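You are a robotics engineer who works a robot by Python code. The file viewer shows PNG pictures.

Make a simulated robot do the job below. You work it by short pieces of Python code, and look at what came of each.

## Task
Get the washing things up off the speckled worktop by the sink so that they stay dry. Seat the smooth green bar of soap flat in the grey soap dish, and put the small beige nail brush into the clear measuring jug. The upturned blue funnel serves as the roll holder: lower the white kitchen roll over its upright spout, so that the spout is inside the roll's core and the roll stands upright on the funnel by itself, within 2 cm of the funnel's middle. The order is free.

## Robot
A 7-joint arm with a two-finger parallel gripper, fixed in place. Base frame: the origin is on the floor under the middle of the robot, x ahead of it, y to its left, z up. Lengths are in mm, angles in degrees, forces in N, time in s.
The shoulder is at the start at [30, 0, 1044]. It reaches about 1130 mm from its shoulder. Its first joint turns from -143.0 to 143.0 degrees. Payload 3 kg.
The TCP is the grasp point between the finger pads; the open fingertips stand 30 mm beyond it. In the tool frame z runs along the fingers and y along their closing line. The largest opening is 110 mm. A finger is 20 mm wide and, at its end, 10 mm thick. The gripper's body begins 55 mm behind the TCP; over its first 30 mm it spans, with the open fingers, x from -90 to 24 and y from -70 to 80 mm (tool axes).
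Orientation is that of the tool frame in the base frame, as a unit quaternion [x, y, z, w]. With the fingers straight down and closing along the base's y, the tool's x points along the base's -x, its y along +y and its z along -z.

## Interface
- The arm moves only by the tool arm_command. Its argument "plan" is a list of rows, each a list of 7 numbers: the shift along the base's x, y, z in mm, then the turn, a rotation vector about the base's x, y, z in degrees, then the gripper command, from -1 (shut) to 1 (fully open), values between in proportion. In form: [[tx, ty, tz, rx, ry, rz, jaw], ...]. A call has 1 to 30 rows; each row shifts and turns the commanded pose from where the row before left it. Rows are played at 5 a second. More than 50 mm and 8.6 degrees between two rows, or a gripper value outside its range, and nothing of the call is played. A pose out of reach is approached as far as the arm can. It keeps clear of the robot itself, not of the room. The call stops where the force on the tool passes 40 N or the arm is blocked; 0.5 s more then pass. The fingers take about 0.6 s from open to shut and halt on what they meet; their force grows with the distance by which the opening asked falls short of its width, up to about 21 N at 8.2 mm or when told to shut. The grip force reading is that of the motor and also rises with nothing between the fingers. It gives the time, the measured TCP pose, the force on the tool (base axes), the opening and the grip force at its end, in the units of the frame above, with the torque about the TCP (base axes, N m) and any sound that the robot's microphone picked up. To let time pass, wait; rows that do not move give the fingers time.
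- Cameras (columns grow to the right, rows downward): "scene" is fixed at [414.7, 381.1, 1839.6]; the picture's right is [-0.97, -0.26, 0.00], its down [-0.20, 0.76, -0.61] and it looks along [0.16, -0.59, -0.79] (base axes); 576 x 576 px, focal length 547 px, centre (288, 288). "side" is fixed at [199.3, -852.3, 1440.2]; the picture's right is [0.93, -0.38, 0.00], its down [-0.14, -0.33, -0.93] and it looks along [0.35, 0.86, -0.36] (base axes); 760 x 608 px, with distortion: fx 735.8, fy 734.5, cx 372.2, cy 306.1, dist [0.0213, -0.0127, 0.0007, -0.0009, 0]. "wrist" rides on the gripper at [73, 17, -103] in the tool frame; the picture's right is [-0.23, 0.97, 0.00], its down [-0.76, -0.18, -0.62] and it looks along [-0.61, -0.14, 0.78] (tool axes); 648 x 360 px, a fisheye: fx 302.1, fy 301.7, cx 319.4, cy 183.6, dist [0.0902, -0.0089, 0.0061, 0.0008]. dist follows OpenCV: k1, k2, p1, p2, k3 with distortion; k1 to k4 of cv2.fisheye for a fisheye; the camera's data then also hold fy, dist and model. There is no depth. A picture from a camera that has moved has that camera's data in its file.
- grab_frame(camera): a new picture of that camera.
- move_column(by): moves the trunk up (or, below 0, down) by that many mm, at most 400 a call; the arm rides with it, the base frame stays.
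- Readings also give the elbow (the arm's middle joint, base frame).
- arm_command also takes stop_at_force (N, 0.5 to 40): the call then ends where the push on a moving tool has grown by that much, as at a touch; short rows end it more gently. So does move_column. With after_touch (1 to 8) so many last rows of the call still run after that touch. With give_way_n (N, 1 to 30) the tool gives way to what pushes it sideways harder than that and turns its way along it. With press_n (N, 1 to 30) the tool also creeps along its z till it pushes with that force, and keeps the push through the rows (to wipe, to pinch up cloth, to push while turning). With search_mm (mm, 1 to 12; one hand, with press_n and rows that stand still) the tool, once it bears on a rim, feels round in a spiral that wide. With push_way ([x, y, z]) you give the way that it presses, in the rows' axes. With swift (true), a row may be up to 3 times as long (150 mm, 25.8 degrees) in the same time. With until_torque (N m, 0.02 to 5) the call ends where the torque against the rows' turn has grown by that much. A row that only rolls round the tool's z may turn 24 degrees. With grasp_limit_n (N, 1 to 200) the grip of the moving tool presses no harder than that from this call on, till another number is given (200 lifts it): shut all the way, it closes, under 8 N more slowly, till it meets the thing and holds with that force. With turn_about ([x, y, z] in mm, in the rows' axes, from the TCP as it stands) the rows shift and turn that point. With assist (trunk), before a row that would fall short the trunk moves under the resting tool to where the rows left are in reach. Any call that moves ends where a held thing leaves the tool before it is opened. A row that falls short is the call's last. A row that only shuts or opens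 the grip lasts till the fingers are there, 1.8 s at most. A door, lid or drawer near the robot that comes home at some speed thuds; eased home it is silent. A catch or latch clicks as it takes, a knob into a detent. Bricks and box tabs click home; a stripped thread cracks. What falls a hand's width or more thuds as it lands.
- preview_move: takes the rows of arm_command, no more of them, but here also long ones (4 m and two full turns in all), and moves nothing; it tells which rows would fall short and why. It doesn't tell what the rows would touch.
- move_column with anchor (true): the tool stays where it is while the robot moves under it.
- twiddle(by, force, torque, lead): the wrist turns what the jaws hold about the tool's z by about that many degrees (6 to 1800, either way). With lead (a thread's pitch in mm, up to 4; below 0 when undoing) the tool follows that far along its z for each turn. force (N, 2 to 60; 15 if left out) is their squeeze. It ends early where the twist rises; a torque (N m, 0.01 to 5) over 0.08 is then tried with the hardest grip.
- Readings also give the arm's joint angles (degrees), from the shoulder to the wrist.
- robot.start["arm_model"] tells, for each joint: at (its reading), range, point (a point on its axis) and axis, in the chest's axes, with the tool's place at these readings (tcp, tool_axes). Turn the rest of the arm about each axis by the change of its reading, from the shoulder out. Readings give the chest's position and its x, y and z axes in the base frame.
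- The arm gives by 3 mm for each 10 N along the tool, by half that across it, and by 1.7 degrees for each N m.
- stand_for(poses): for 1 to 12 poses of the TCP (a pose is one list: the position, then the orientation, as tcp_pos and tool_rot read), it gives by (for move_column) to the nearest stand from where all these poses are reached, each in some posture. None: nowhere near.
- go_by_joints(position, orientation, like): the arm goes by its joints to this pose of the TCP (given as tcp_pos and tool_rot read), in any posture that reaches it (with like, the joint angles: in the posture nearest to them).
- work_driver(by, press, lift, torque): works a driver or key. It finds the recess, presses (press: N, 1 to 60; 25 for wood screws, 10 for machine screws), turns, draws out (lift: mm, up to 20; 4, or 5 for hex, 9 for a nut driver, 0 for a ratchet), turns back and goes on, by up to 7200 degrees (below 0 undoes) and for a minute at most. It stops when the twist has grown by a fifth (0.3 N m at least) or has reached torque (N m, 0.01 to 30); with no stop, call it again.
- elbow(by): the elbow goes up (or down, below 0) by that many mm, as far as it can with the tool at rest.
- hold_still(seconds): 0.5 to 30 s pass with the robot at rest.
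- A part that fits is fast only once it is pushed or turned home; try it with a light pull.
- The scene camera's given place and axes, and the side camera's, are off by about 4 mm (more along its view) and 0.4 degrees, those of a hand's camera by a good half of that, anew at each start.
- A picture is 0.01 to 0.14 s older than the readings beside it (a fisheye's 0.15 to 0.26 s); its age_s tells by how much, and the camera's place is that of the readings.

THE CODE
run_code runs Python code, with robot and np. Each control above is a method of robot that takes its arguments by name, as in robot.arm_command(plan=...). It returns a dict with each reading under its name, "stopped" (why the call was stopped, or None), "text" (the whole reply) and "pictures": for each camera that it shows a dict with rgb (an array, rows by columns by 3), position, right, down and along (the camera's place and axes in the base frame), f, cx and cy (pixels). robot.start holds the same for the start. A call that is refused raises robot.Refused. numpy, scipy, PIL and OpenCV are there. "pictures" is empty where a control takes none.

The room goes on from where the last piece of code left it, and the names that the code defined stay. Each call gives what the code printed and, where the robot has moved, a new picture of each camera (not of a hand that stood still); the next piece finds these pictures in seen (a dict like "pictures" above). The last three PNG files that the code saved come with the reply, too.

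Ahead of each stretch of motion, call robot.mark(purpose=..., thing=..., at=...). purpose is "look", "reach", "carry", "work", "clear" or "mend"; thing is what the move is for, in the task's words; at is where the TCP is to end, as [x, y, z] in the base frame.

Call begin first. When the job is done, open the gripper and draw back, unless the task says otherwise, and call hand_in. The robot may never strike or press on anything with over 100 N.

Request:
begin()

```text
The code runs in /workdir/runs/start0.
time: 0.0
tcp_pos: [401.1, -295.7, 1389.7]
tool_rot: [0.0, 1.0, 0.0, 0.0]
ft_force: [0.5, 0.2, 0.0]
torque: [-0.01, 0.01, 0.02]
opening: 110.1
gripper_force: 0.1
joint angles: [35.4, 5.7, 1.7, 13.9, -3.3, 35.8, -37.4]
elbow: [208.5, -151.7, 1628.8]
trunk travel left (down, up): [-423.0, 67.0]
chest position: [0.2, -1.0, 1128.0]
chest axes: [[1.0, 0.0, -0.0004], [0.0, 1.0, 0.0], [0.0004, 0.0, 1.0]]
at 0 s; pictures: scene, wrist, side
```

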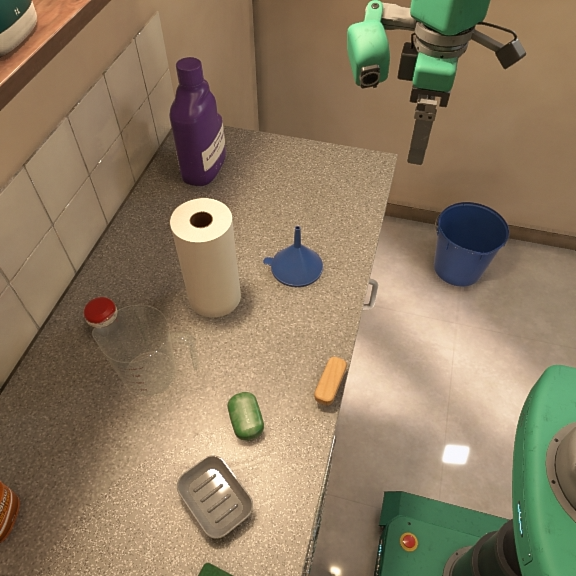

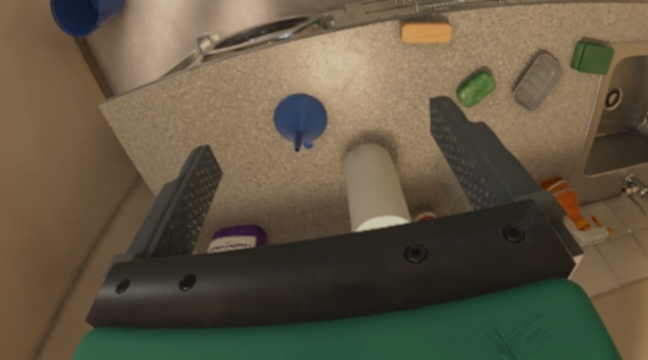

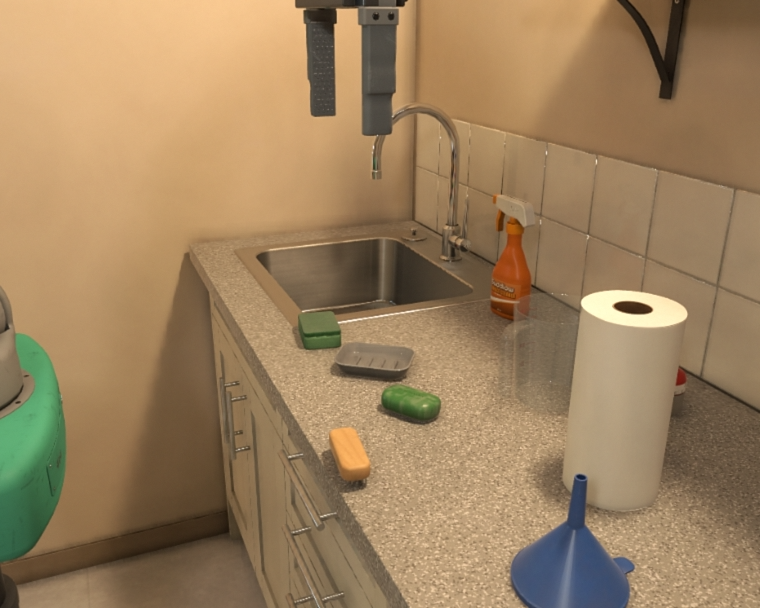

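```python
from PIL import Image
import cv2, os
s=robot.start
print(s.keys())
for k,p in s['pictures'].items():
    print(k,{a:(b if a!='rgb' else b.shape) for a,b in p.items()})
print(s['arm_model'])
print(os.getcwd(), os.listdir('.'))
def crop(p,box,name,sc=4):
    im=Image.fromarray(p['rgb'] if isinstance(p,dict) else p).crop(box)
    im=im.resize((im.width*sc,im.height*sc),Image.BICUBIC)
    im.save(name)
P0=s['pictures']
crop(P0['scene'],(60,180,380,560),'a.png',3)
crop(P0['side'],(280,270,720,608),'b.png',3)
crop(P0['wrist'],(250,0,648,260),'c.png',3)
```

```text
dict_keys(['stopped', 'text', 'time', 'tcp_pos', 'tool_rot', 'ft_force', 'torque', 'opening', 'gripper_force', 'joint angles', 'elbow', 'trunk travel left (down, up)', 'chest position', 'chest axes', 'pictures', 'arm_model'])
scene {'position': array([ 414.7,  381.1, 1839.6]), 'right': array([-0.9664, -0.2571,  0.    ]), 'down': array([-0.2029,  0.7628, -0.614 ]), 'along': array([ 0.1578, -0.5933, -0.7893]), 'f': 546.8, 'cx': 288.0, 'cy': 288.0, 'age_s': 0.103, 'rgb': (576, 576, 3)}
wrist {'position': array([ 329.5, -278.7, 1491.7]), 'right': array([2.270e-01, 9.739e-01, 4.000e-04]), 'down': array([ 0.7619, -0.1778,  0.6228]), 'along': array([ 0.6067, -0.1411, -0.7824]), 'f': 302.1, 'cx': 319.4, 'cy': 183.6, 'fy': 301.7, 'dist': array([ 0.0902, -0.0089,  0.0061,  0.0008]), 'model': 'fisheye', 'age_s': 0.225, 'rgb': (360, 648, 3)}
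side {'position': array([ 199.3, -852.3, 1440.2]), 'right': array([ 0.9264, -0.3766,  0.    ]), 'down': array([-0.1358, -0.3341, -0.9327]), 'along': array([ 0.3512,  0.864 , -0.3607]), 'f': 735.8, 'cx': 372.2, 'cy': 306.1, 'fy': 734.5, 'dist': array([ 0.0213, -0.0127,  0.0007, -0.0009,  0.    ]), 'model': 'radial', 'age_s': 0.11, 'rgb': (608, 760, 3)}
{'at': [35.38, 5.73, 1.65, 13.86, -3.31, 35.77, -37.37], 'range': [[-141.0, 141.0], [-24.0, 37.0], [-36.0, 36.0], [-17.0, 37.0], [-164.0, 164.0], [-39.0, 39.0], [-172.0, 172.0]], 'point': [[29.6, 0.0, -83.5], [47.0, -12.4, 143.7], [80.5, -38.7, 281.1], [210.8, -149.7, 499.5], [265.5, -191.4, 520.9], [401.1, -294.9, 458.6], [401.1, -294.9, 398.6]], 'axis': [[0.0004, 0.0, -1.0], [1.7372, 2.4459, 0.0006], [1.5579, -1.1064, -0.5906], [2.3679, 3.2162, 0.2212], [0.7588, -0.5792, 0.2979], [1.82, 2.3849, 0.0005], [0.0003, 0.0, -1.0]], 'slides': [False, False, False, False, False, False, False], 'tcp': [401.2, -294.9, 263.6], 'tool_axes': [[-1.0, -0.0003, -0.0003], [-0.0003, 1.0, 0.0], [0.0003, 0.0, -1.0]]}
/workdir/runs/start0 ['now.json', '.link', '.new', '.mark', '.shown', 'printed.txt', 'pics']
at 0 s; pictures: a.png, b.png, c.png
```

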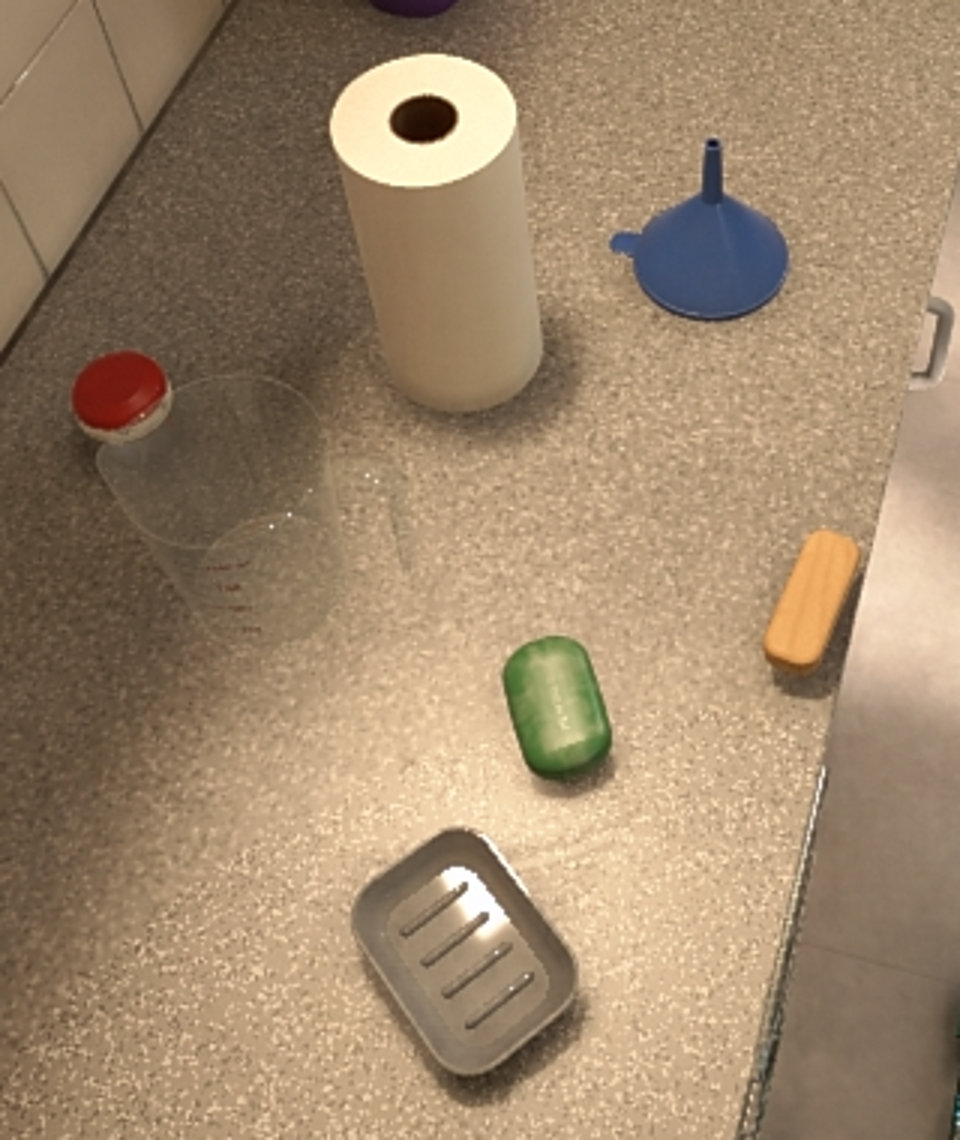

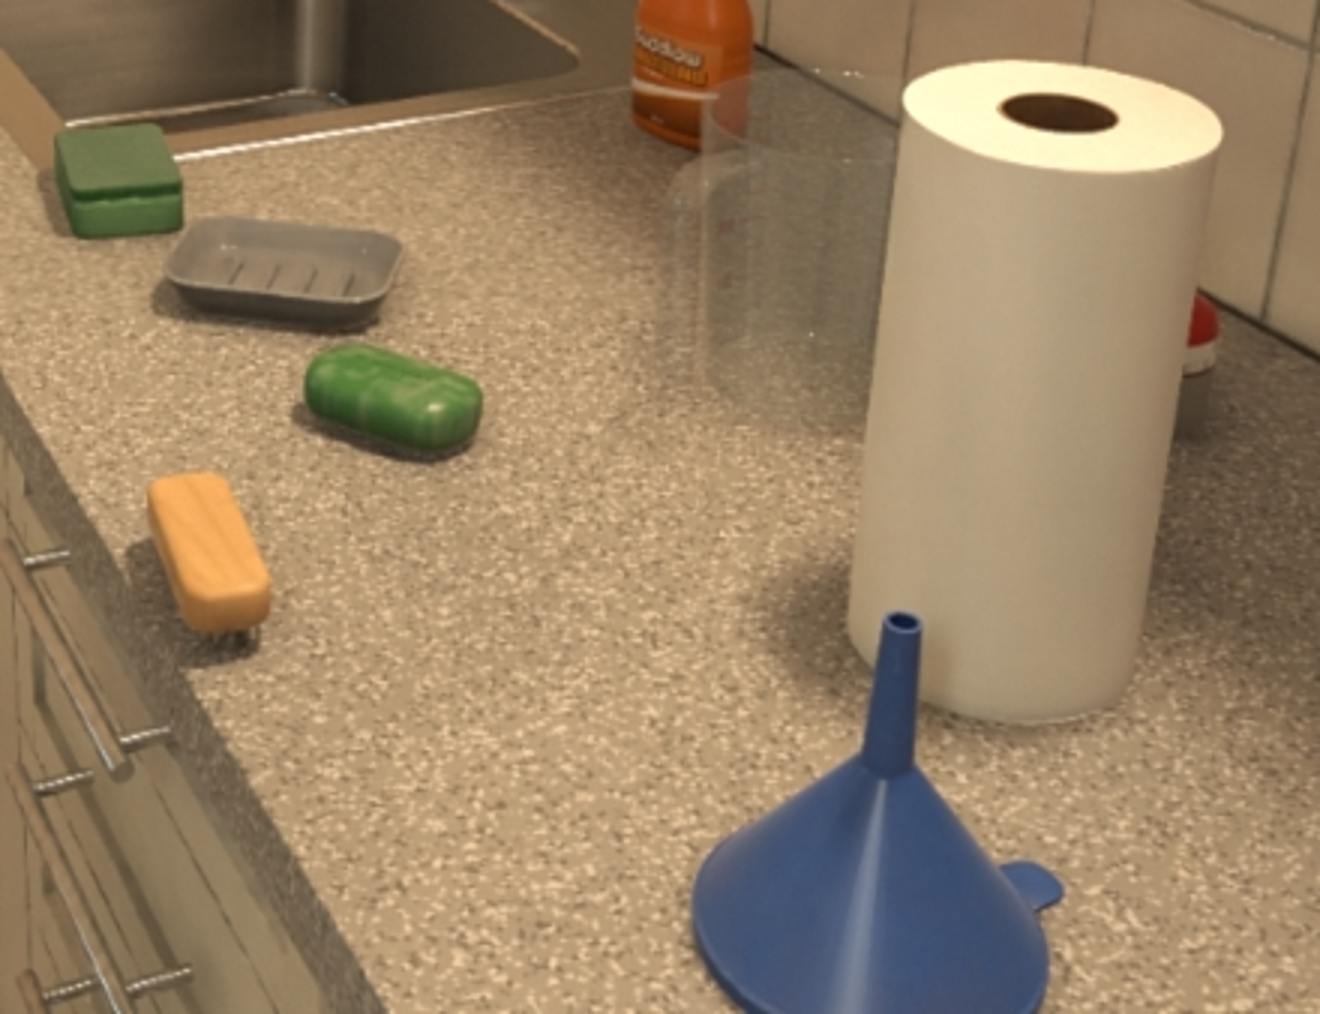

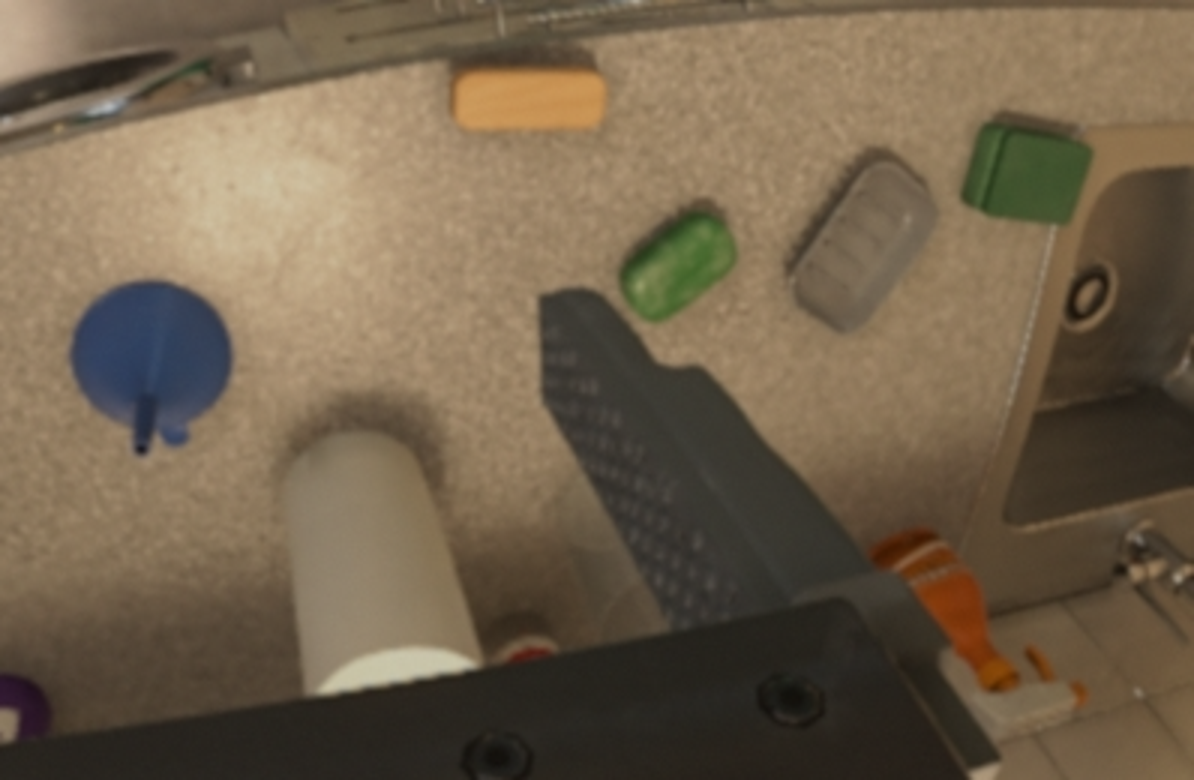

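```python
from scipy.spatial.transform import Rotation as Rot
from scipy.optimize import least_squares
np.set_printoptions(precision=1,suppress=True,linewidth=150)
def Kof(p): return np.array([[p['f'],0,p['cx']],[0,p.get('fy',p['f']),p['cy']],[0,0,1.]])
def Rof(p):
    M=np.array([p['right'],p['down'],p['along']],float)
    u,s_,vt=np.linalg.svd(M); return u@vt
def ray(p,uv):
    uv=np.array(uv,float).reshape(-1,1,2)
    if p.get('model')=='fisheye':
        n=cv2.fisheye.undistortPoints(uv,Kof(p),np.array(p['dist'],float))
    else:
        n=cv2.undistortPoints(uv,Kof(p),np.array(p.get('dist',np.zeros(5)),float))
    n=n.reshape(-1,2); d=np.c_[n,np.ones(len(n))]@Rof(p)
    d/=np.linalg.norm(d,axis=1)[:,None]
    return d if len(d)>1 else d[0]
def proj(p,X):
    X=np.array(X,float).reshape(-1,3); c=(X-p['position'])@Rof(p).T
    if p.get('model')=='fisheye':
        r=np.hypot(c[:,0],c[:,1]); th=np.arctan2(r,c[:,2]); k=p['dist']
        td=th*(1+k[0]*th**2+k[1]*th**4+k[2]*th**6+k[3]*th**8)
        uv=np.c_[p['cx']+p['f']*td*c[:,0]/np.maximum(r,1e-9),p['cy']+p['fy']*td*c[:,1]/np.maximum(r,1e-9)]
    else:
        uv=cv2.projectPoints(c.reshape(-1,1,3),np.zeros(3),np.zeros(3),Kof(p),np.array(p.get('dist',np.zeros(5)),float))[0].reshape(-1,2)
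    return uv if len(uv)>1 else uv[0]
def tri(*obs):
    A=np.zeros((3,3));b=np.zeros(3)
    for p,uv in obs:
        d=ray(p,uv);M=np.eye(3)-np.outer(d,d);A+=M;b+=M@p['position']
    X=np.linalg.solve(A,b)
    res=[np.linalg.norm(np.cross(X-p['position'],ray(p,uv))) for p,uv in obs]
    return X,np.array(res)
def onz(p,uv,z):
    d=ray(p,uv); o=np.array(p['position'])
    if d.ndim==1: return o+d*(z-o[2])/d[2]
    return o+d*((z-o[2])/d[:,2])[:,None]
sc,sd,wr=P0['scene'],P0['side'],P0['wrist']
# pixel centre convention: assume integer px centres
A=lambda x,y:(60+x/3-.5,180+y/3-.5)
B=lambda x,y:(280+x/3-.5,270+y/3-.5)
C=lambda x,y:(250+x/3-.5,y/3-.5)
print('spout tip',tri((sc,A(713,143)),(sd,B(902,622)),(wr,C(141,448))))
print('spout tip',tri((sc,A(713,143)),(sd,B(902,622))))
print('roll top',tri((sc,A(424,118)),(sd,B(1059,112))))
print('tab',tri((sc,A(622,243)),(sd,B(1031,884)),(wr,C(175,434))))
print('soap',tri((sc,A(557,703)),(sd,B(394,392)),(wr,C(680,266))))
print('brush top',tri((sc,A(812,597)),(sd,B(209,535)),(wr,C(532,99))))
print('dish rim',tri((sc,A(464,949)),(sd,B(285,262)),(wr,C(866,245))))
crop(sc,(70,280,220,410),'a.png',7)
crop(sd,(480,270,700,440),'b.png',5)
crop(sc,(330,0,576,200),'c.png',4)
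```

```text
spout tip (array([ 598.5, -381. , 1038. ]), array([2.5, 4.2, 2.8]))
spout tip (array([ 599.9, -379.4, 1038.6]), array([3., 3.]))
roll top (array([ 748.5, -256.7, 1143.8]), array([3.7, 3.7]))
tab (array([ 666.4, -380.9,  914.2]), array([2.6, 5. , 4. ]))
soap (array([597.8,  -8.7, 931.9]), array([1.9, 5.1, 4.3]))
brush top (array([ 466. , -111. ,  943.9]), array([2.6, 4.6, 3.7]))
dish rim (array([602.3, 141.4, 933.6]), array([1.7, 6.1, 5.7]))
at 0 s; pictures: a.png, b.png, c.png
```

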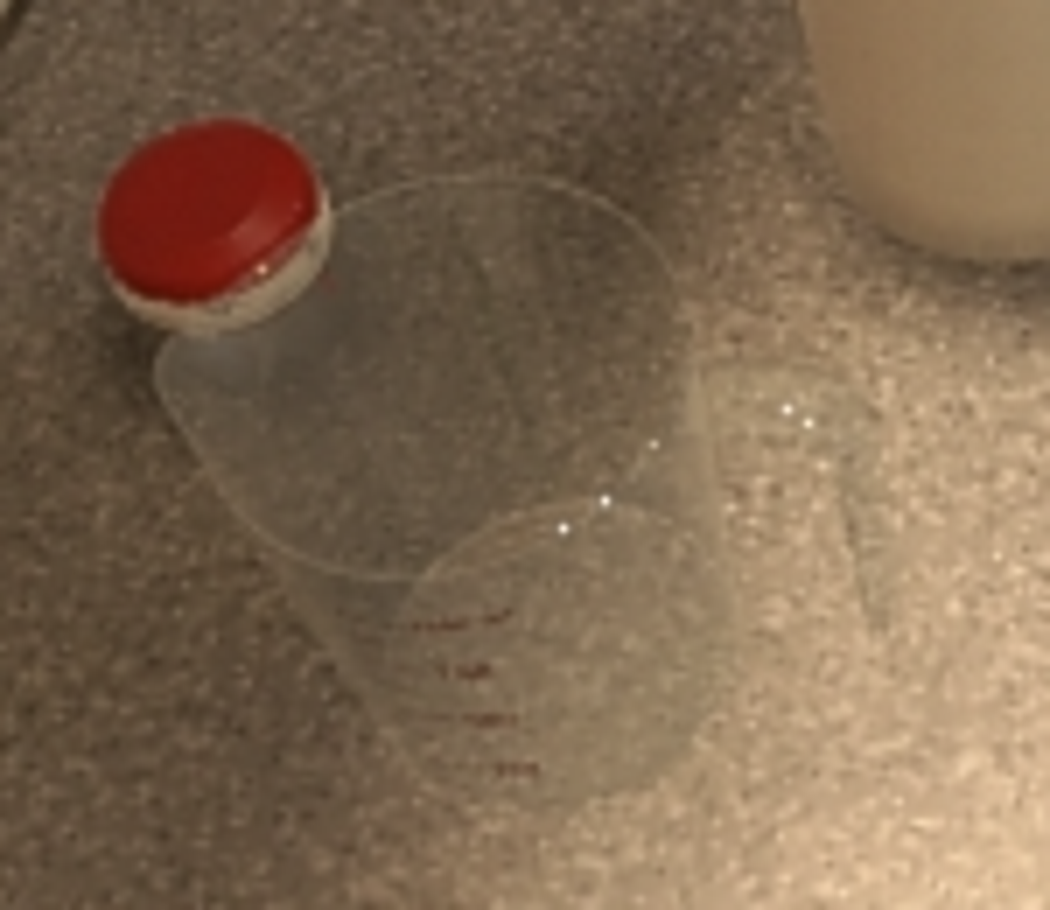

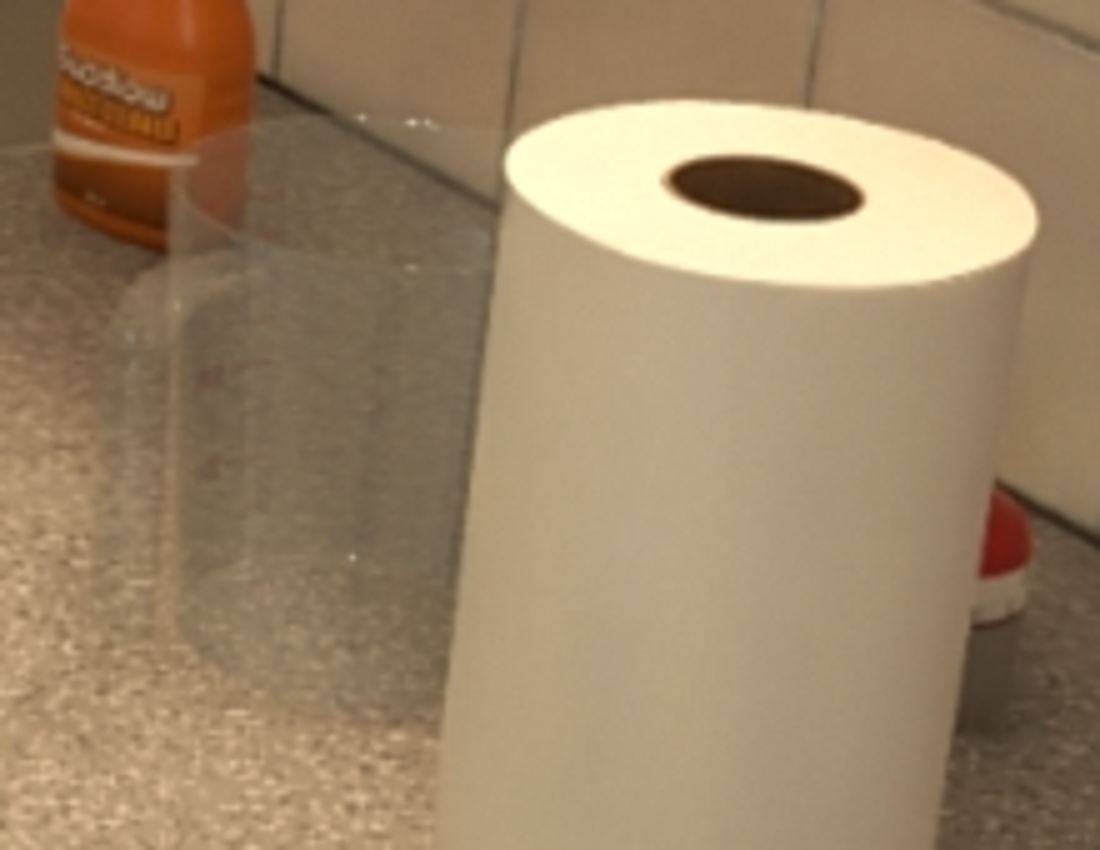

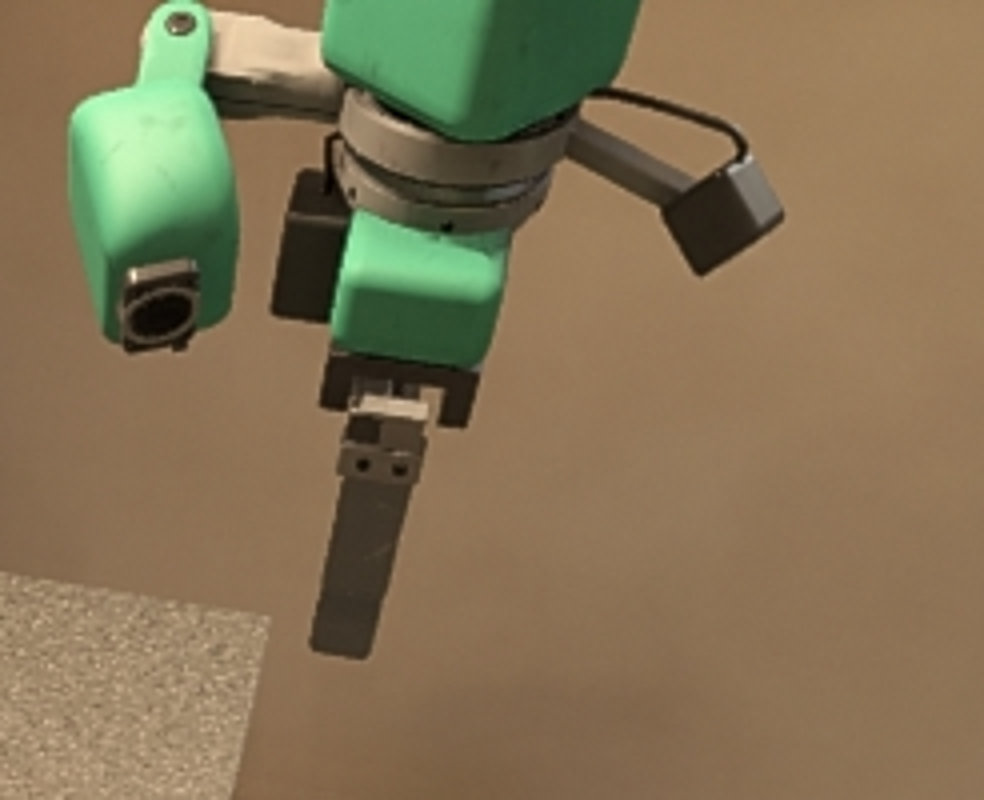

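```python
def fitcirc(P):
    P=np.array(P)[:,:2]
    f=lambda v:np.hypot(P[:,0]-v[0],P[:,1]-v[1])-v[2]
    r=least_squares(f,[*P.mean(0),30],loss='soft_l1'); return r.x,np.std(r.fun)
def contour(mask,seed,up=1):
    n,lab=cv2.connectedComponents(mask.astype(np.uint8))
    m=(lab==lab[int(seed[1]*up),int(seed[0]*up)]).astype(np.uint8)
    cs,_=cv2.findContours(m,cv2.RETR_EXTERNAL,cv2.CHAIN_APPROX_NONE)
    c=max(cs,key=len).reshape(-1,2).astype(float)
    return (c+.5)/up-.5
def upimg(p,up=4): return cv2.resize(p['rgb'],None,fx=up,fy=up,interpolation=cv2.INTER_CUBIC).astype(float)
U={k:upimg(P0[k]) for k in P0}
for k,seed,hs in (('scene',(182,222),(201,219)),('side',(600,305),(633,307))):
    I=U[k]; 
    c=contour(I[...,1]>212,seed,4); print(k,'roll top',fitcirc(onz(P0[k],c,1143)))
    c=contour(I[...,1]<150,hs,4); print(k,'core',fitcirc(onz(P0[k],c,1143)))
    for z in (1138,1148): print('  ',z,fitcirc(onz(P0[k],c,z)))
# jug rim in scene
J=lambda x,y:(70+x/7-.5,280+y/7-.5)
rim=[J(*q) for q in [(340,208),(410,182),(490,174),(560,185),(630,220),(675,280),(690,340),(654,443),(605,500),(563,528),(420,577),(350,574),(290,552),(245,515)]]
bot=[J(*q) for q in [(400,620),(430,565),(500,520),(580,500),(660,510),(715,550),(738,620),(700,740),(620,795),(520,815),(440,785)]]
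S=lambda x,y:(480+x/5-.5,270+y/5-.5)
rim2=[S(*q) for q in [(172,180),(200,145),(260,125),(361,117),(420,122),(490,130),(200,215),(250,238),(330,259),(410,268),(480,268)]]
bot2=[S(*q) for q in [(175,640),(220,680),(300,715),(400,728)]]
for z in (1030,1040,1050,1060,1070): print(z,fitcirc(onz(sc,rim,z)),fitcirc(onz(sd,rim2,z)))
print('bot',fitcirc(onz(sc,bot,914)), onz(sd,bot2,912))
print('lip',onz(sc,J(155,370),1050))
def rect(P):
    (cx,cy),(w,h),a=cv2.minAreaRect(np.array(P)[:,:2].astype(np.float32))
    if w<h: w,h,a=h,w,a+90
    return np.array([cx,cy,w,h,(a%180)])
for k,sds in (('scene',((245,400),(331,379))),('side',((400,400),(350,450))),('wrist',((476,88),(427,33)))):
    I=U[k]
    c=contour(I[...,1]-I[...,0]>2,sds[0],4); print(k,'soap',rect(onz(P0[k],c,929)))
    c=contour((I[...,0]-I[...,2])/(I[...,0]+1)>.48,sds[1],4); print(k,'brush',rect(onz(P0[k],c,938)))
dish=[A(*q) for q in [(352,915),(362,892),(440,833),(462,827),(483,835),(572,958),(578,985),(568,1005),(490,1070),(465,1075),(443,1066),(356,940)]]
print('dish',rect(onz(sc,dish,934)))
dish2=[B(*q) for q in [(166,268),(190,228),(225,216),(380,231),(403,245),(385,290),(345,304),(190,287)]]
print('dish',rect(onz(sd,dish2,934)))
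print('edge',onz(sc,[(396,154),(343,400),(313,560)],912))
print('wall',onz(sc,[(160,148),(60,298),(2,388)],912),onz(sd,[(700,378),(758,409)],912))
print('shelf',onz(sc,[(0,110),(110,0)],1500))
```

```text
scene roll top (array([ 745. , -253.5,   54.6]), np.float64(0.3121012693900836))
scene core (array([ 744.8, -253. ,   20.2]), np.float64(0.24345069866715266))
   1138 (array([ 747.2, -257.6,   20.3]), np.float64(0.24519838552404127))
   1148 (array([ 742.5, -248.5,   20. ]), np.float64(0.24170301915176395))
side roll top (array([ 756. , -252.8,   55.7]), np.float64(0.6338470821085364))
side core (array([ 756. , -252.5,   20.4]), np.float64(0.3418061760205342))
   1138 (array([ 765.4, -242.4,   20.7]), np.float64(0.3475616980579584))
   1148 (array([ 746.7, -262.6,   20. ]), np.float64(0.3360509605884902))
1030 (array([815.8, -62.2,  60.6]), np.float64(0.41709249910768825)) (array([860.8,  18.4,  64.8]), np.float64(1.3522438269923098))
1040 (array([810.8, -56.7,  59.9]), np.float64(0.4119240824213586)) (array([844.6,  -2.8,  63.2]), np.float64(1.3179646172347892))
1050 (array([805.9, -51.2,  59.1]), np.float64(0.4067565098080208)) (array([828.5, -24. ,  61.6]), np.float64(1.2836874705068282))
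1060 (array([800.9, -45.8,  58.4]), np.float64(0.4015897630476319)) (array([812.4, -45.2,  60.1]), np.float64(1.2494136365222523))
1070 (array([796. , -40.3,  57.6]), np.float64(0.3964238239698857)) (array([796.3, -66.5,  58.5]), np.float64(1.2151452490167938))
bot (array([802.2, -48.6,  48.6]), np.float64(0.6514246816059519)) [[768.3 -21.4 912. ]
 [767.1 -47.6 912. ]
 [777.  -74.1 912. ]
 [799.3 -91.2 912. ]]
lip [ 874.3  -32.1 1050. ]
scene soap [ 659.9 -680.7 1984.1 1852.2   14.9]
scene brush [ 464.1 -108.4  103.7   40.6   82.5]
side soap [603.1  -0.4 100.1  74.8 122.8]
side brush [ 470.4 -108.6  127.5   43.6   80.8]
wrist soap [595.1 -11.2  85.1  59.7 123.1]
wrist brush [ 463.7 -112.8   99.3   41.    81.9]
dish [602.1 141.7 120.2  86.6 144.5]
dish [611.3 152.3 120.8  94.5 144.5]
edge [[ 438.9 -825.5  912. ]
 [ 434.   -88.2  912. ]
 [ 425.5  189.9  912. ]]
wall [[1054.5 -687.9  912. ]
 [1060.2 -166.   912. ]
 [1058.9   52.5  912. ]] [[1076.1  -75.4  912. ]
 [1078.  -183.9  912. ]]
shelf [[ 836.9  -25.8 1500. ]
 [ 836.9 -283.2 1500. ]]
at 0 s; pictures: none, as the robot has not moved
```

```python
from PIL import ImageDraw
def onx(p,uv,x):
    d=ray(p,uv);o=np.array(p['position']);return o+d*(x-o[0])/d[0]
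print('bracket',onx(sd,(666,98),1075),onx(sd,(677,0),1075))
for z in (1450,1500,1550,1600): print(z,onz(sc,[(0,110),(110,0),(0,85)],z))
def overlay(p,box,name,lines,sc_=4,pts=()):
    im=Image.fromarray(p['rgb']).crop(box); im=im.resize((im.width*sc_,im.height*sc_),Image.BICUBIC)
    d=ImageDraw.Draw(im)
    for L in lines:
        uv=(proj(p,L).reshape(-1,2)+.5-np.array(box[:2]))*sc_
        d.line([tuple(q) for q in uv],fill=(255,0,0),width=1)
    for X in pts:
        q=(proj(p,X)+.5-np.array(box[:2]))*sc_; d.ellipse([q[0]-2,q[1]-2,q[0]+2,q[1]+2],fill=(0,255,255))
    if name: im.save(name)
    return im
def boxl(lo,hi,R=np.eye(3),t=np.zeros(3)):
    x0,y0,z0=lo;x1,y1,z1=hi
    Ls=[[(x0,y0,z),(x1,y0,z),(x1,y1,z),(x0,y1,z),(x0,y0,z)] for z in (z0,z1)]+[[(x,y,z0),(x,y,z1)] for x in (x0,x1) for y in (y0,y1)]
    out=[]
    for L in Ls:
        L=np.array(L,float); L=np.vstack([np.linspace(L[i],L[i+1],8) for i in range(len(L)-1)])
        out.append(L@R.T+t)
    return out
def fingers(r):
    R=Rot.from_quat(r['tool_rot']).as_matrix();t=np.array(r['tcp_pos']);h=r['opening']/2
    return boxl((-10,h,-55),(10,h+10,30),R,t)+boxl((-10,-h-10,-55),(10,-h,30),R,t)
overlay(sd,(280,0,430,150),'a.png',fingers(s),7)
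overlay(sc,(380,50,480,180),'b.png',fingers(s),8)
overlay(wr,(0,0,648,360),'c.png',fingers(s),2)
```

```text
bracket [1075.    81.1 1328.1] [1075.    87.  1469.6]
1450 [[ 899.1  -85.7 1450. ]
 [ 899.1 -381.  1450. ]
 [ 929.8 -133.2 1450. ]]
1500 [[ 836.9  -25.8 1500. ]
 [ 836.9 -283.2 1500. ]
 [ 863.7  -67.2 1500. ]]
1550 [[ 774.8   34.1 1550. ]
 [ 774.8 -185.4 1550. ]
 [ 797.6   -1.2 1550. ]]
1600 [[ 712.6   94.  1600. ]
 [ 712.6  -87.6 1600. ]
 [ 731.5   64.8 1600. ]]
at 0 s; pictures: a.png, b.png, c.png
```

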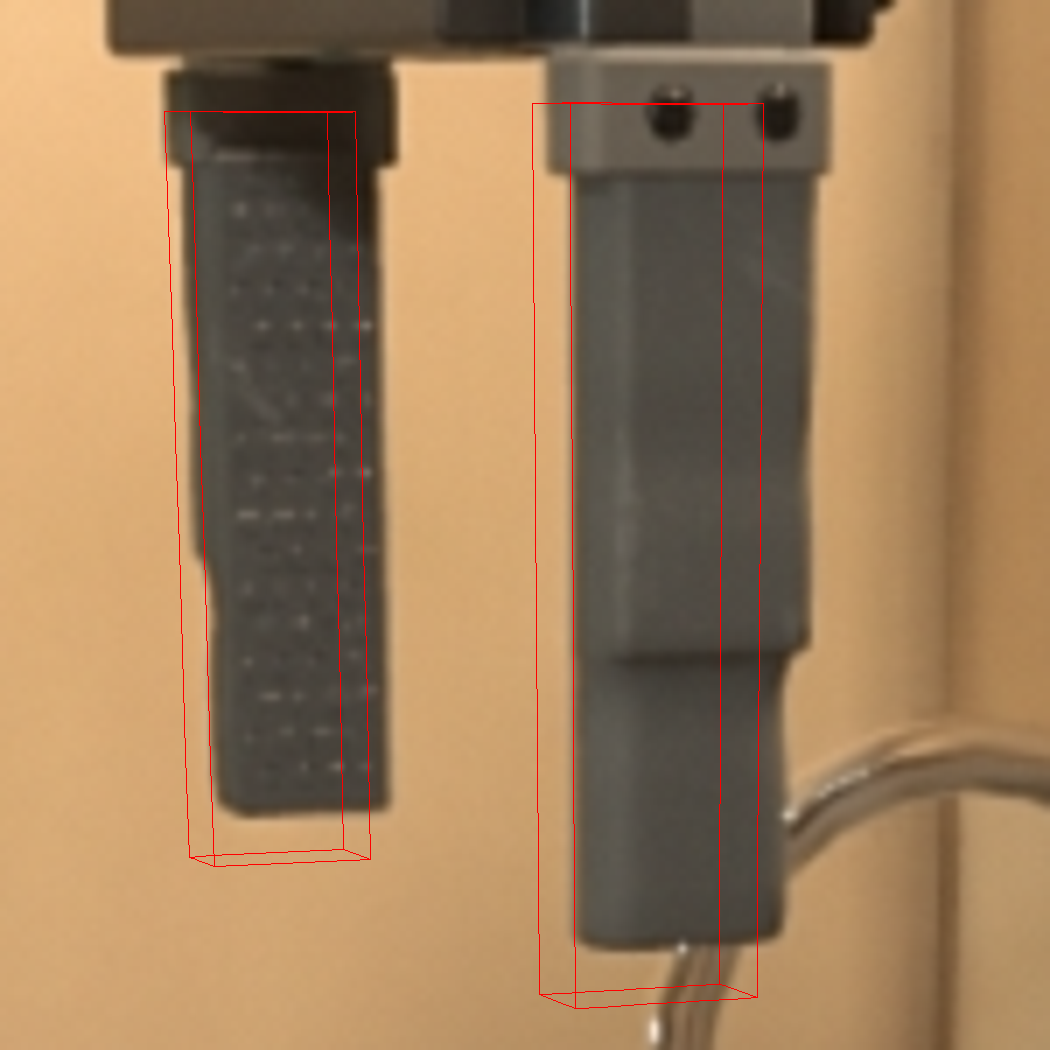

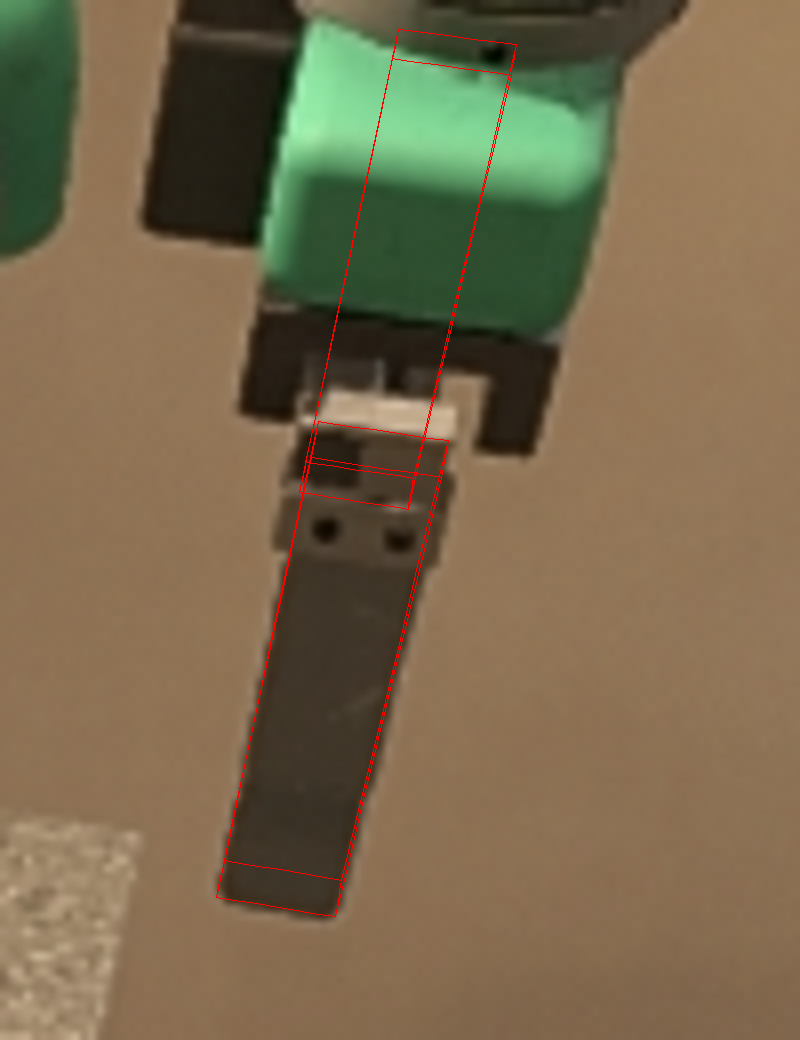

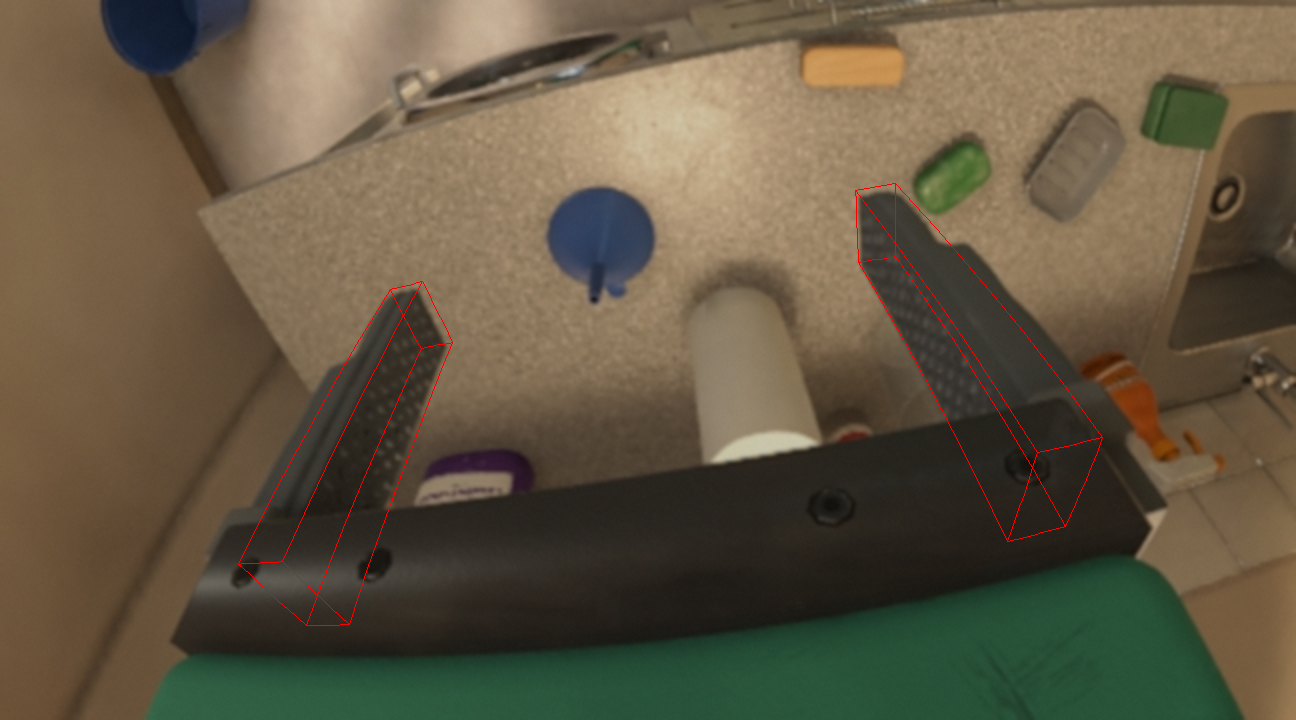

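```python
def ony(p,uv,y):
    d=ray(p,uv);o=np.array(p['position']);return o+d*(y-o[1])/d[1]
t0=np.array(s['tcp_pos']);R0=Rot.from_quat(s['tool_rot']).as_matrix()
for nm,uv in (('podbottom',(370,87)),('podleft',(347,32)),('podleftlow',(356,84)),('podright',(390,55)),('podtop',(374,2)),('cam out',(526,53)),('cam low',(505,69)),('box',(398,78))):
    print(nm,[ (ony(sc,uv,t0[1]+dy)-t0)@R0 for dy in (0,17,50,80)])
for z in (1040,1020): print('handle',z,onz(sc,[J(700,370),J(830,375),J(880,430),J(800,415)],z))
print(tri((sc,J(800,415)),(sd,S(135,300))))
# silhouettes -> superellipsoid fit of the soap
sil={}
for k,seed,box in (('scene',(245,400),(220,385,270,445)),('side',(400,400),(375,378,448,428)),('wrist',(476,88),(452,65,500,112))):
    I=U[k]; m=np.zeros(I.shape[:2],bool); b=np.array(box)*4
    g=(I[...,1]-I[...,0])/(I[...,1]+I[...,0]+1)
    m[b[1]:b[3],b[0]:b[2]]=True
    m&=g>0.02
    cs,_=cv2.findContours(m.astype(np.uint8),cv2.RETR_EXTERNAL,cv2.CHAIN_APPROX_NONE)
    c=max(cs,key=cv2.contourArea).reshape(-1,2); sil[k]=(c+.5)/4-.5
dirs=np.array([[np.cos(a),np.sin(a)] for a in np.linspace(0,2*np.pi,36,endpoint=False)])
uu,vv=np.meshgrid(np.linspace(0,2*np.pi,73),np.linspace(-np.pi/2,np.pi/2,31))
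sp=lambda x,e:np.sign(x)*np.abs(x)**e
def sq(v):
    x,y,z,a,L,W,H,e1,e2=v
    P=np.c_[(L/2*sp(np.cos(vv),e1)*sp(np.cos(uu),e2)).ravel(),(W/2*sp(np.cos(vv),e1)*sp(np.sin(uu),e2)).ravel(),(H/2*sp(np.sin(vv),e1)).ravel()]
    return Rot.from_euler('z',a,degrees=True).apply(P)+[x,y,z]
def f(v):
    out=[]
    for i,k in enumerate(sil):
        off=v[9+2*i:11+2*i]
        out+=list(((proj(P0[k],sq(v[:9]))+off)@dirs.T).max(0)-(sil[k]@dirs.T).max(0))+list(off*(.05 if k=='side' else .2))
    return out
r=least_squares(f,[597,-8,928,123,80,50,28,.6,.6]+[0]*6); print(r.x,np.std(r.fun),r.x[7:9]*10)
```

```text
podbottom [array([-78.5,   0. , -31.8]), array([-76.9,  17. , -42.3]), array([-73.7,  50. , -62.7]), array([-70.8,  80. , -81.2])]
podleft [array([-116.4,    0. , -102.7]), array([-113.8,   17. , -111.4]), array([-108.8,   50. , -128.3]), array([-104.2,   80. , -143.7])]
podleftlow [array([-97.9,   0. , -33.2]), array([-95.8,  17. , -43.6]), array([-91.7,  50. , -64. ]), array([-87.9,  80. , -82.4])]
podright [array([-58.4,   0. , -80.3]), array([-57.3,  17. , -89.6]), array([ -55.1,   50. , -107.6]), array([ -53.1,   80. , -124. ])]
podtop [array([ -87. ,    0. , -143.1]), array([ -85.1,   17. , -150.8]), array([ -81.6,   50. , -165.7]), array([ -78.3,   80. , -179.3])]
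cam out [array([ 101.4,    0. , -105.7]), array([  98.5,   17. , -114.3]), array([  92.9,   50. , -131.1]), array([  87.8,   80. , -146.3])]
cam low [array([ 84.1,   0. , -82.4]), array([ 81.6,  17. , -91.7]), array([  76.8,   50. , -109.6]), array([  72.5,   80. , -125.9])]
box [array([-43.4,   0. , -50.5]), array([-42.7,  17. , -60.5]), array([-41.2,  50. , -80. ]), array([-39.9,  80. , -97.7])]
handle 1040 [[ 749.   -72.2 1040. ]
 [ 717.2  -79.2 1040. ]
 [ 699.4  -67.2 1040. ]
 [ 720.   -66.2 1040. ]]
handle 1020 [[ 757.3  -83.6 1020. ]
 [ 724.7  -90.7 1020. ]
 [ 706.5  -78.4 1020. ]
 [ 727.7  -77.4 1020. ]]
(array([ 717.9,  -62.6, 1047.1]), array([0.6, 0.6]))
[600.8  -6.3 918.4 123.3  83.7  54.   18.3   0.2   0.7   1.8  -1.8   0.7  -8.4   0.1  -0.2] 0.30410750438664813 [2.2 6.5]
at 0 s; pictures: none, as the robot has not moved
```

```python
from scipy.spatial.transform import Slerp
from scipy.ndimage import gaussian_filter1d
RD=Rot.from_quat([0,1,0,0])
def ori(yaw,tilt=0,roll=0):
    # tilt>0: the hand's body leans to the camera side (tool +x)
    return Rot.from_euler('z',yaw,degrees=True)*RD*Rot.from_euler('y',-tilt,degrees=True)*Rot.from_euler('x',roll,degrees=True)
jw=lambda mm:float(np.clip(mm/55-1,-1,1))
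st={'p':np.array(s['tcp_pos'],float),'R':Rot.from_quat(s['tool_rot']),'j':1.0,'last':s}
def path(wps,v=200,w=38,acc=0.8,rnd=25,jaw=None,jspan=(0.1,0.8)):
    P=[st['p']]+[np.array(q[0],float) for q in wps]; Rs=[st['R']]+[q[1] for q in wps]
    T=[0]
    for i in range(len(wps)):
        vi=wps[i][2] if len(wps[i])>2 else v
        T.append(T[-1]+max(np.linalg.norm(P[i+1]-P[i])/vi,np.degrees((Rs[i+1]*Rs[i].inv()).magnitude())/w,1e-3))
    T=np.array(T);P=np.array(P);N=1000;t=np.linspace(0,T[-1],N)
    X=np.c_[[np.interp(t,T,P[:,i]) for i in range(3)]].T
    Q=Slerp(T,Rot.concatenate(Rs))(np.clip(t,0,T[-1])).as_quat()
    for i in range(1,N):
        if Q[i]@Q[i-1]<0: Q[i]*=-1
    Y=np.c_[X,Q]
    if len(wps)>1 and rnd>0:
        sg=min(rnd/v/T[-1]*N,N/5)
        Y=gaussian_filter1d(np.vstack([2*Y[0]-Y[:0:-1],Y,2*Y[-1]-Y[-2::-1]]),sg,axis=0)[N-1:2*N-1]
    ta=min(acc,max(T[-1],.4)); n=max(2,int(np.ceil((T[-1]+ta)/.2))); tt=np.linspace(0,n*.2,2000)
    vel=np.minimum(1,np.minimum(tt,tt[-1]-tt)/ta); vel=.5-.5*np.cos(np.pi*vel); u=np.cumsum(vel);u=(u-u[0])/(u[-1]-u[0])
    uu_=np.interp(np.arange(n+1)*.2,tt,u)
    Z=np.c_[[np.interp(uu_*(N-1),np.arange(N),Y[:,i]) for i in range(7)]].T
    RR=Rot.from_quat(Z[:,3:]); j1=st['j'] if jaw is None else jaw
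    rows=[]
    for i in range(n):
        a=np.clip((uu_[i+1]-jspan[0])/(jspan[1]-jspan[0]),0,1)
        rows.append([float(x) for x in [*(Z[i+1,:3]-Z[i,:3]),*(RR[i+1]*RR[i].inv()).as_rotvec(degrees=True),st['j']+(j1-st['j'])*a]])
    return rows,Z
def show(r):
    R=Rot.from_quat(r['tool_rot'])
    print('t',r['time'],'pos',np.array(r['tcp_pos']),'cmd',st['p'],'rot err',(R*st['R'].inv()).as_rotvec(degrees=True),'F',r['ft_force'],'T',r['torque'],'open',r['opening'],'gf',r['gripper_force'],'stop',r['stopped'])
    for l in r['text'].split('\n'):
        if 'sound' in l or 'heard' in l: print(l)
def play(rows,**kw):
    assert len(rows)<=30,len(rows)
    r=robot.arm_command(plan=rows,**kw)
    for q in rows:
        st['p']=st['p']+np.array(q[:3]); st['R']=Rot.from_rotvec(q[3:6],degrees=True)*st['R']
    st['j']=rows[-1][6]; st['last']=r; show(r)
    if r['stopped']: st['p']=np.array(r['tcp_pos'],float); st['R']=Rot.from_quat(r['tool_rot'])
    return r
def prev(wps):
    p,R=st['p'],st['R'];rows=[]
    for q in wps:
        rows.append([float(x) for x in [*(np.array(q[0])-p),*(q[1]*R.inv()).as_rotvec(degrees=True),st['j']]]);p,R=np.array(q[0],float),q[1]
    print(robot.preview_move(plan=rows)['text'])
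print(ori(82,50).as_matrix()*100)
prev([((598,-8,1050),ori(123)),((598,-8,946),ori(123)),((602,141,1010),ori(144.5)),((602,141,950),ori(144.5)),((602,141,1020),ori(144.5)),
      ((452,-200,1020),ori(82,50)),((458,-160,947),ori(82,50)),((480,-150,1080),ori(82,40)),((785,-60,1190),ori(30)),((785,-60,1010),ori(30)),((785,-60,1220),ori(30)),
      ((747,-292,1220),ori(0)),((747,-292,1120),ori(0)),((747,-292,1270),ori(0)),((598,-418,1270),ori(0)),((598,-418,1180),ori(0))])
rows,Z=path([((585,-25,1130),ori(108)),((598,-8,1050),ori(123),130)],v=220,w=40,jaw=jw(80));print(len(rows));print(np.array(rows))
```

```text
[[ -8.9 -99.   10.7]
 [-63.7  13.9  75.9]
 [-76.6  -0.  -64.3]]
would fall short: row 9, 10, 11, 12, 13, 14, 15 (row 9: joint 6 at its end (1 is at the shoulder); short by 26.0 mm and 5.0 degrees; another posture of the arm reaches the last pose; with assist the robot looks for a place from which the rows are in reach)
21
[[  0.7   1.   -1.    0.    0.    0.4   1. ]
 [  4.2   6.2  -6.    0.    0.    2.5   1. ]
 [  9.2  13.5 -13.    0.    0.    5.4   1. ]
 [ 12.7  18.7 -18.    0.    0.    7.5   1. ]
 [ 13.4  19.7 -18.9   0.    0.    7.9   0.9]
 [ 13.4  19.7 -18.9   0.    0.    7.9   0.9]
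 [ 13.4  19.7 -18.9   0.    0.    7.9   0.8]
 [ 13.4  19.7 -18.9   0.    0.    7.9   0.8]
 [ 13.4  19.7 -18.9   0.    0.    7.9   0.8]
 [ 13.4  19.7 -18.9   0.    0.    7.9   0.7]
 [ 13.4  19.7 -18.9   0.    0.    7.9   0.7]
 [ 13.4  19.7 -18.9   0.    0.    7.9   0.6]
 [ 13.4  19.7 -18.9   0.    0.    7.9   0.6]
 [ 13.4  19.7 -18.9   0.    0.    7.9   0.5]
 [ 13.1  19.3 -19.    0.    0.    7.8   0.5]
 [ 10.1  14.6 -20.9   0.    0.    6.7   0.5]
 [  5.2   7.  -23.9   0.    0.    5.    0.5]
 [  3.8   5.  -23.4   0.    0.    4.4   0.5]
 [  2.7   3.6 -16.9   0.    0.    3.2   0.5]
 [  1.2   1.6  -7.7   0.    0.    1.4   0.5]
 [  0.2   0.3  -1.2   0.    0.    0.2   0.5]]
at 0 s; pictures: scene, wrist, side
```

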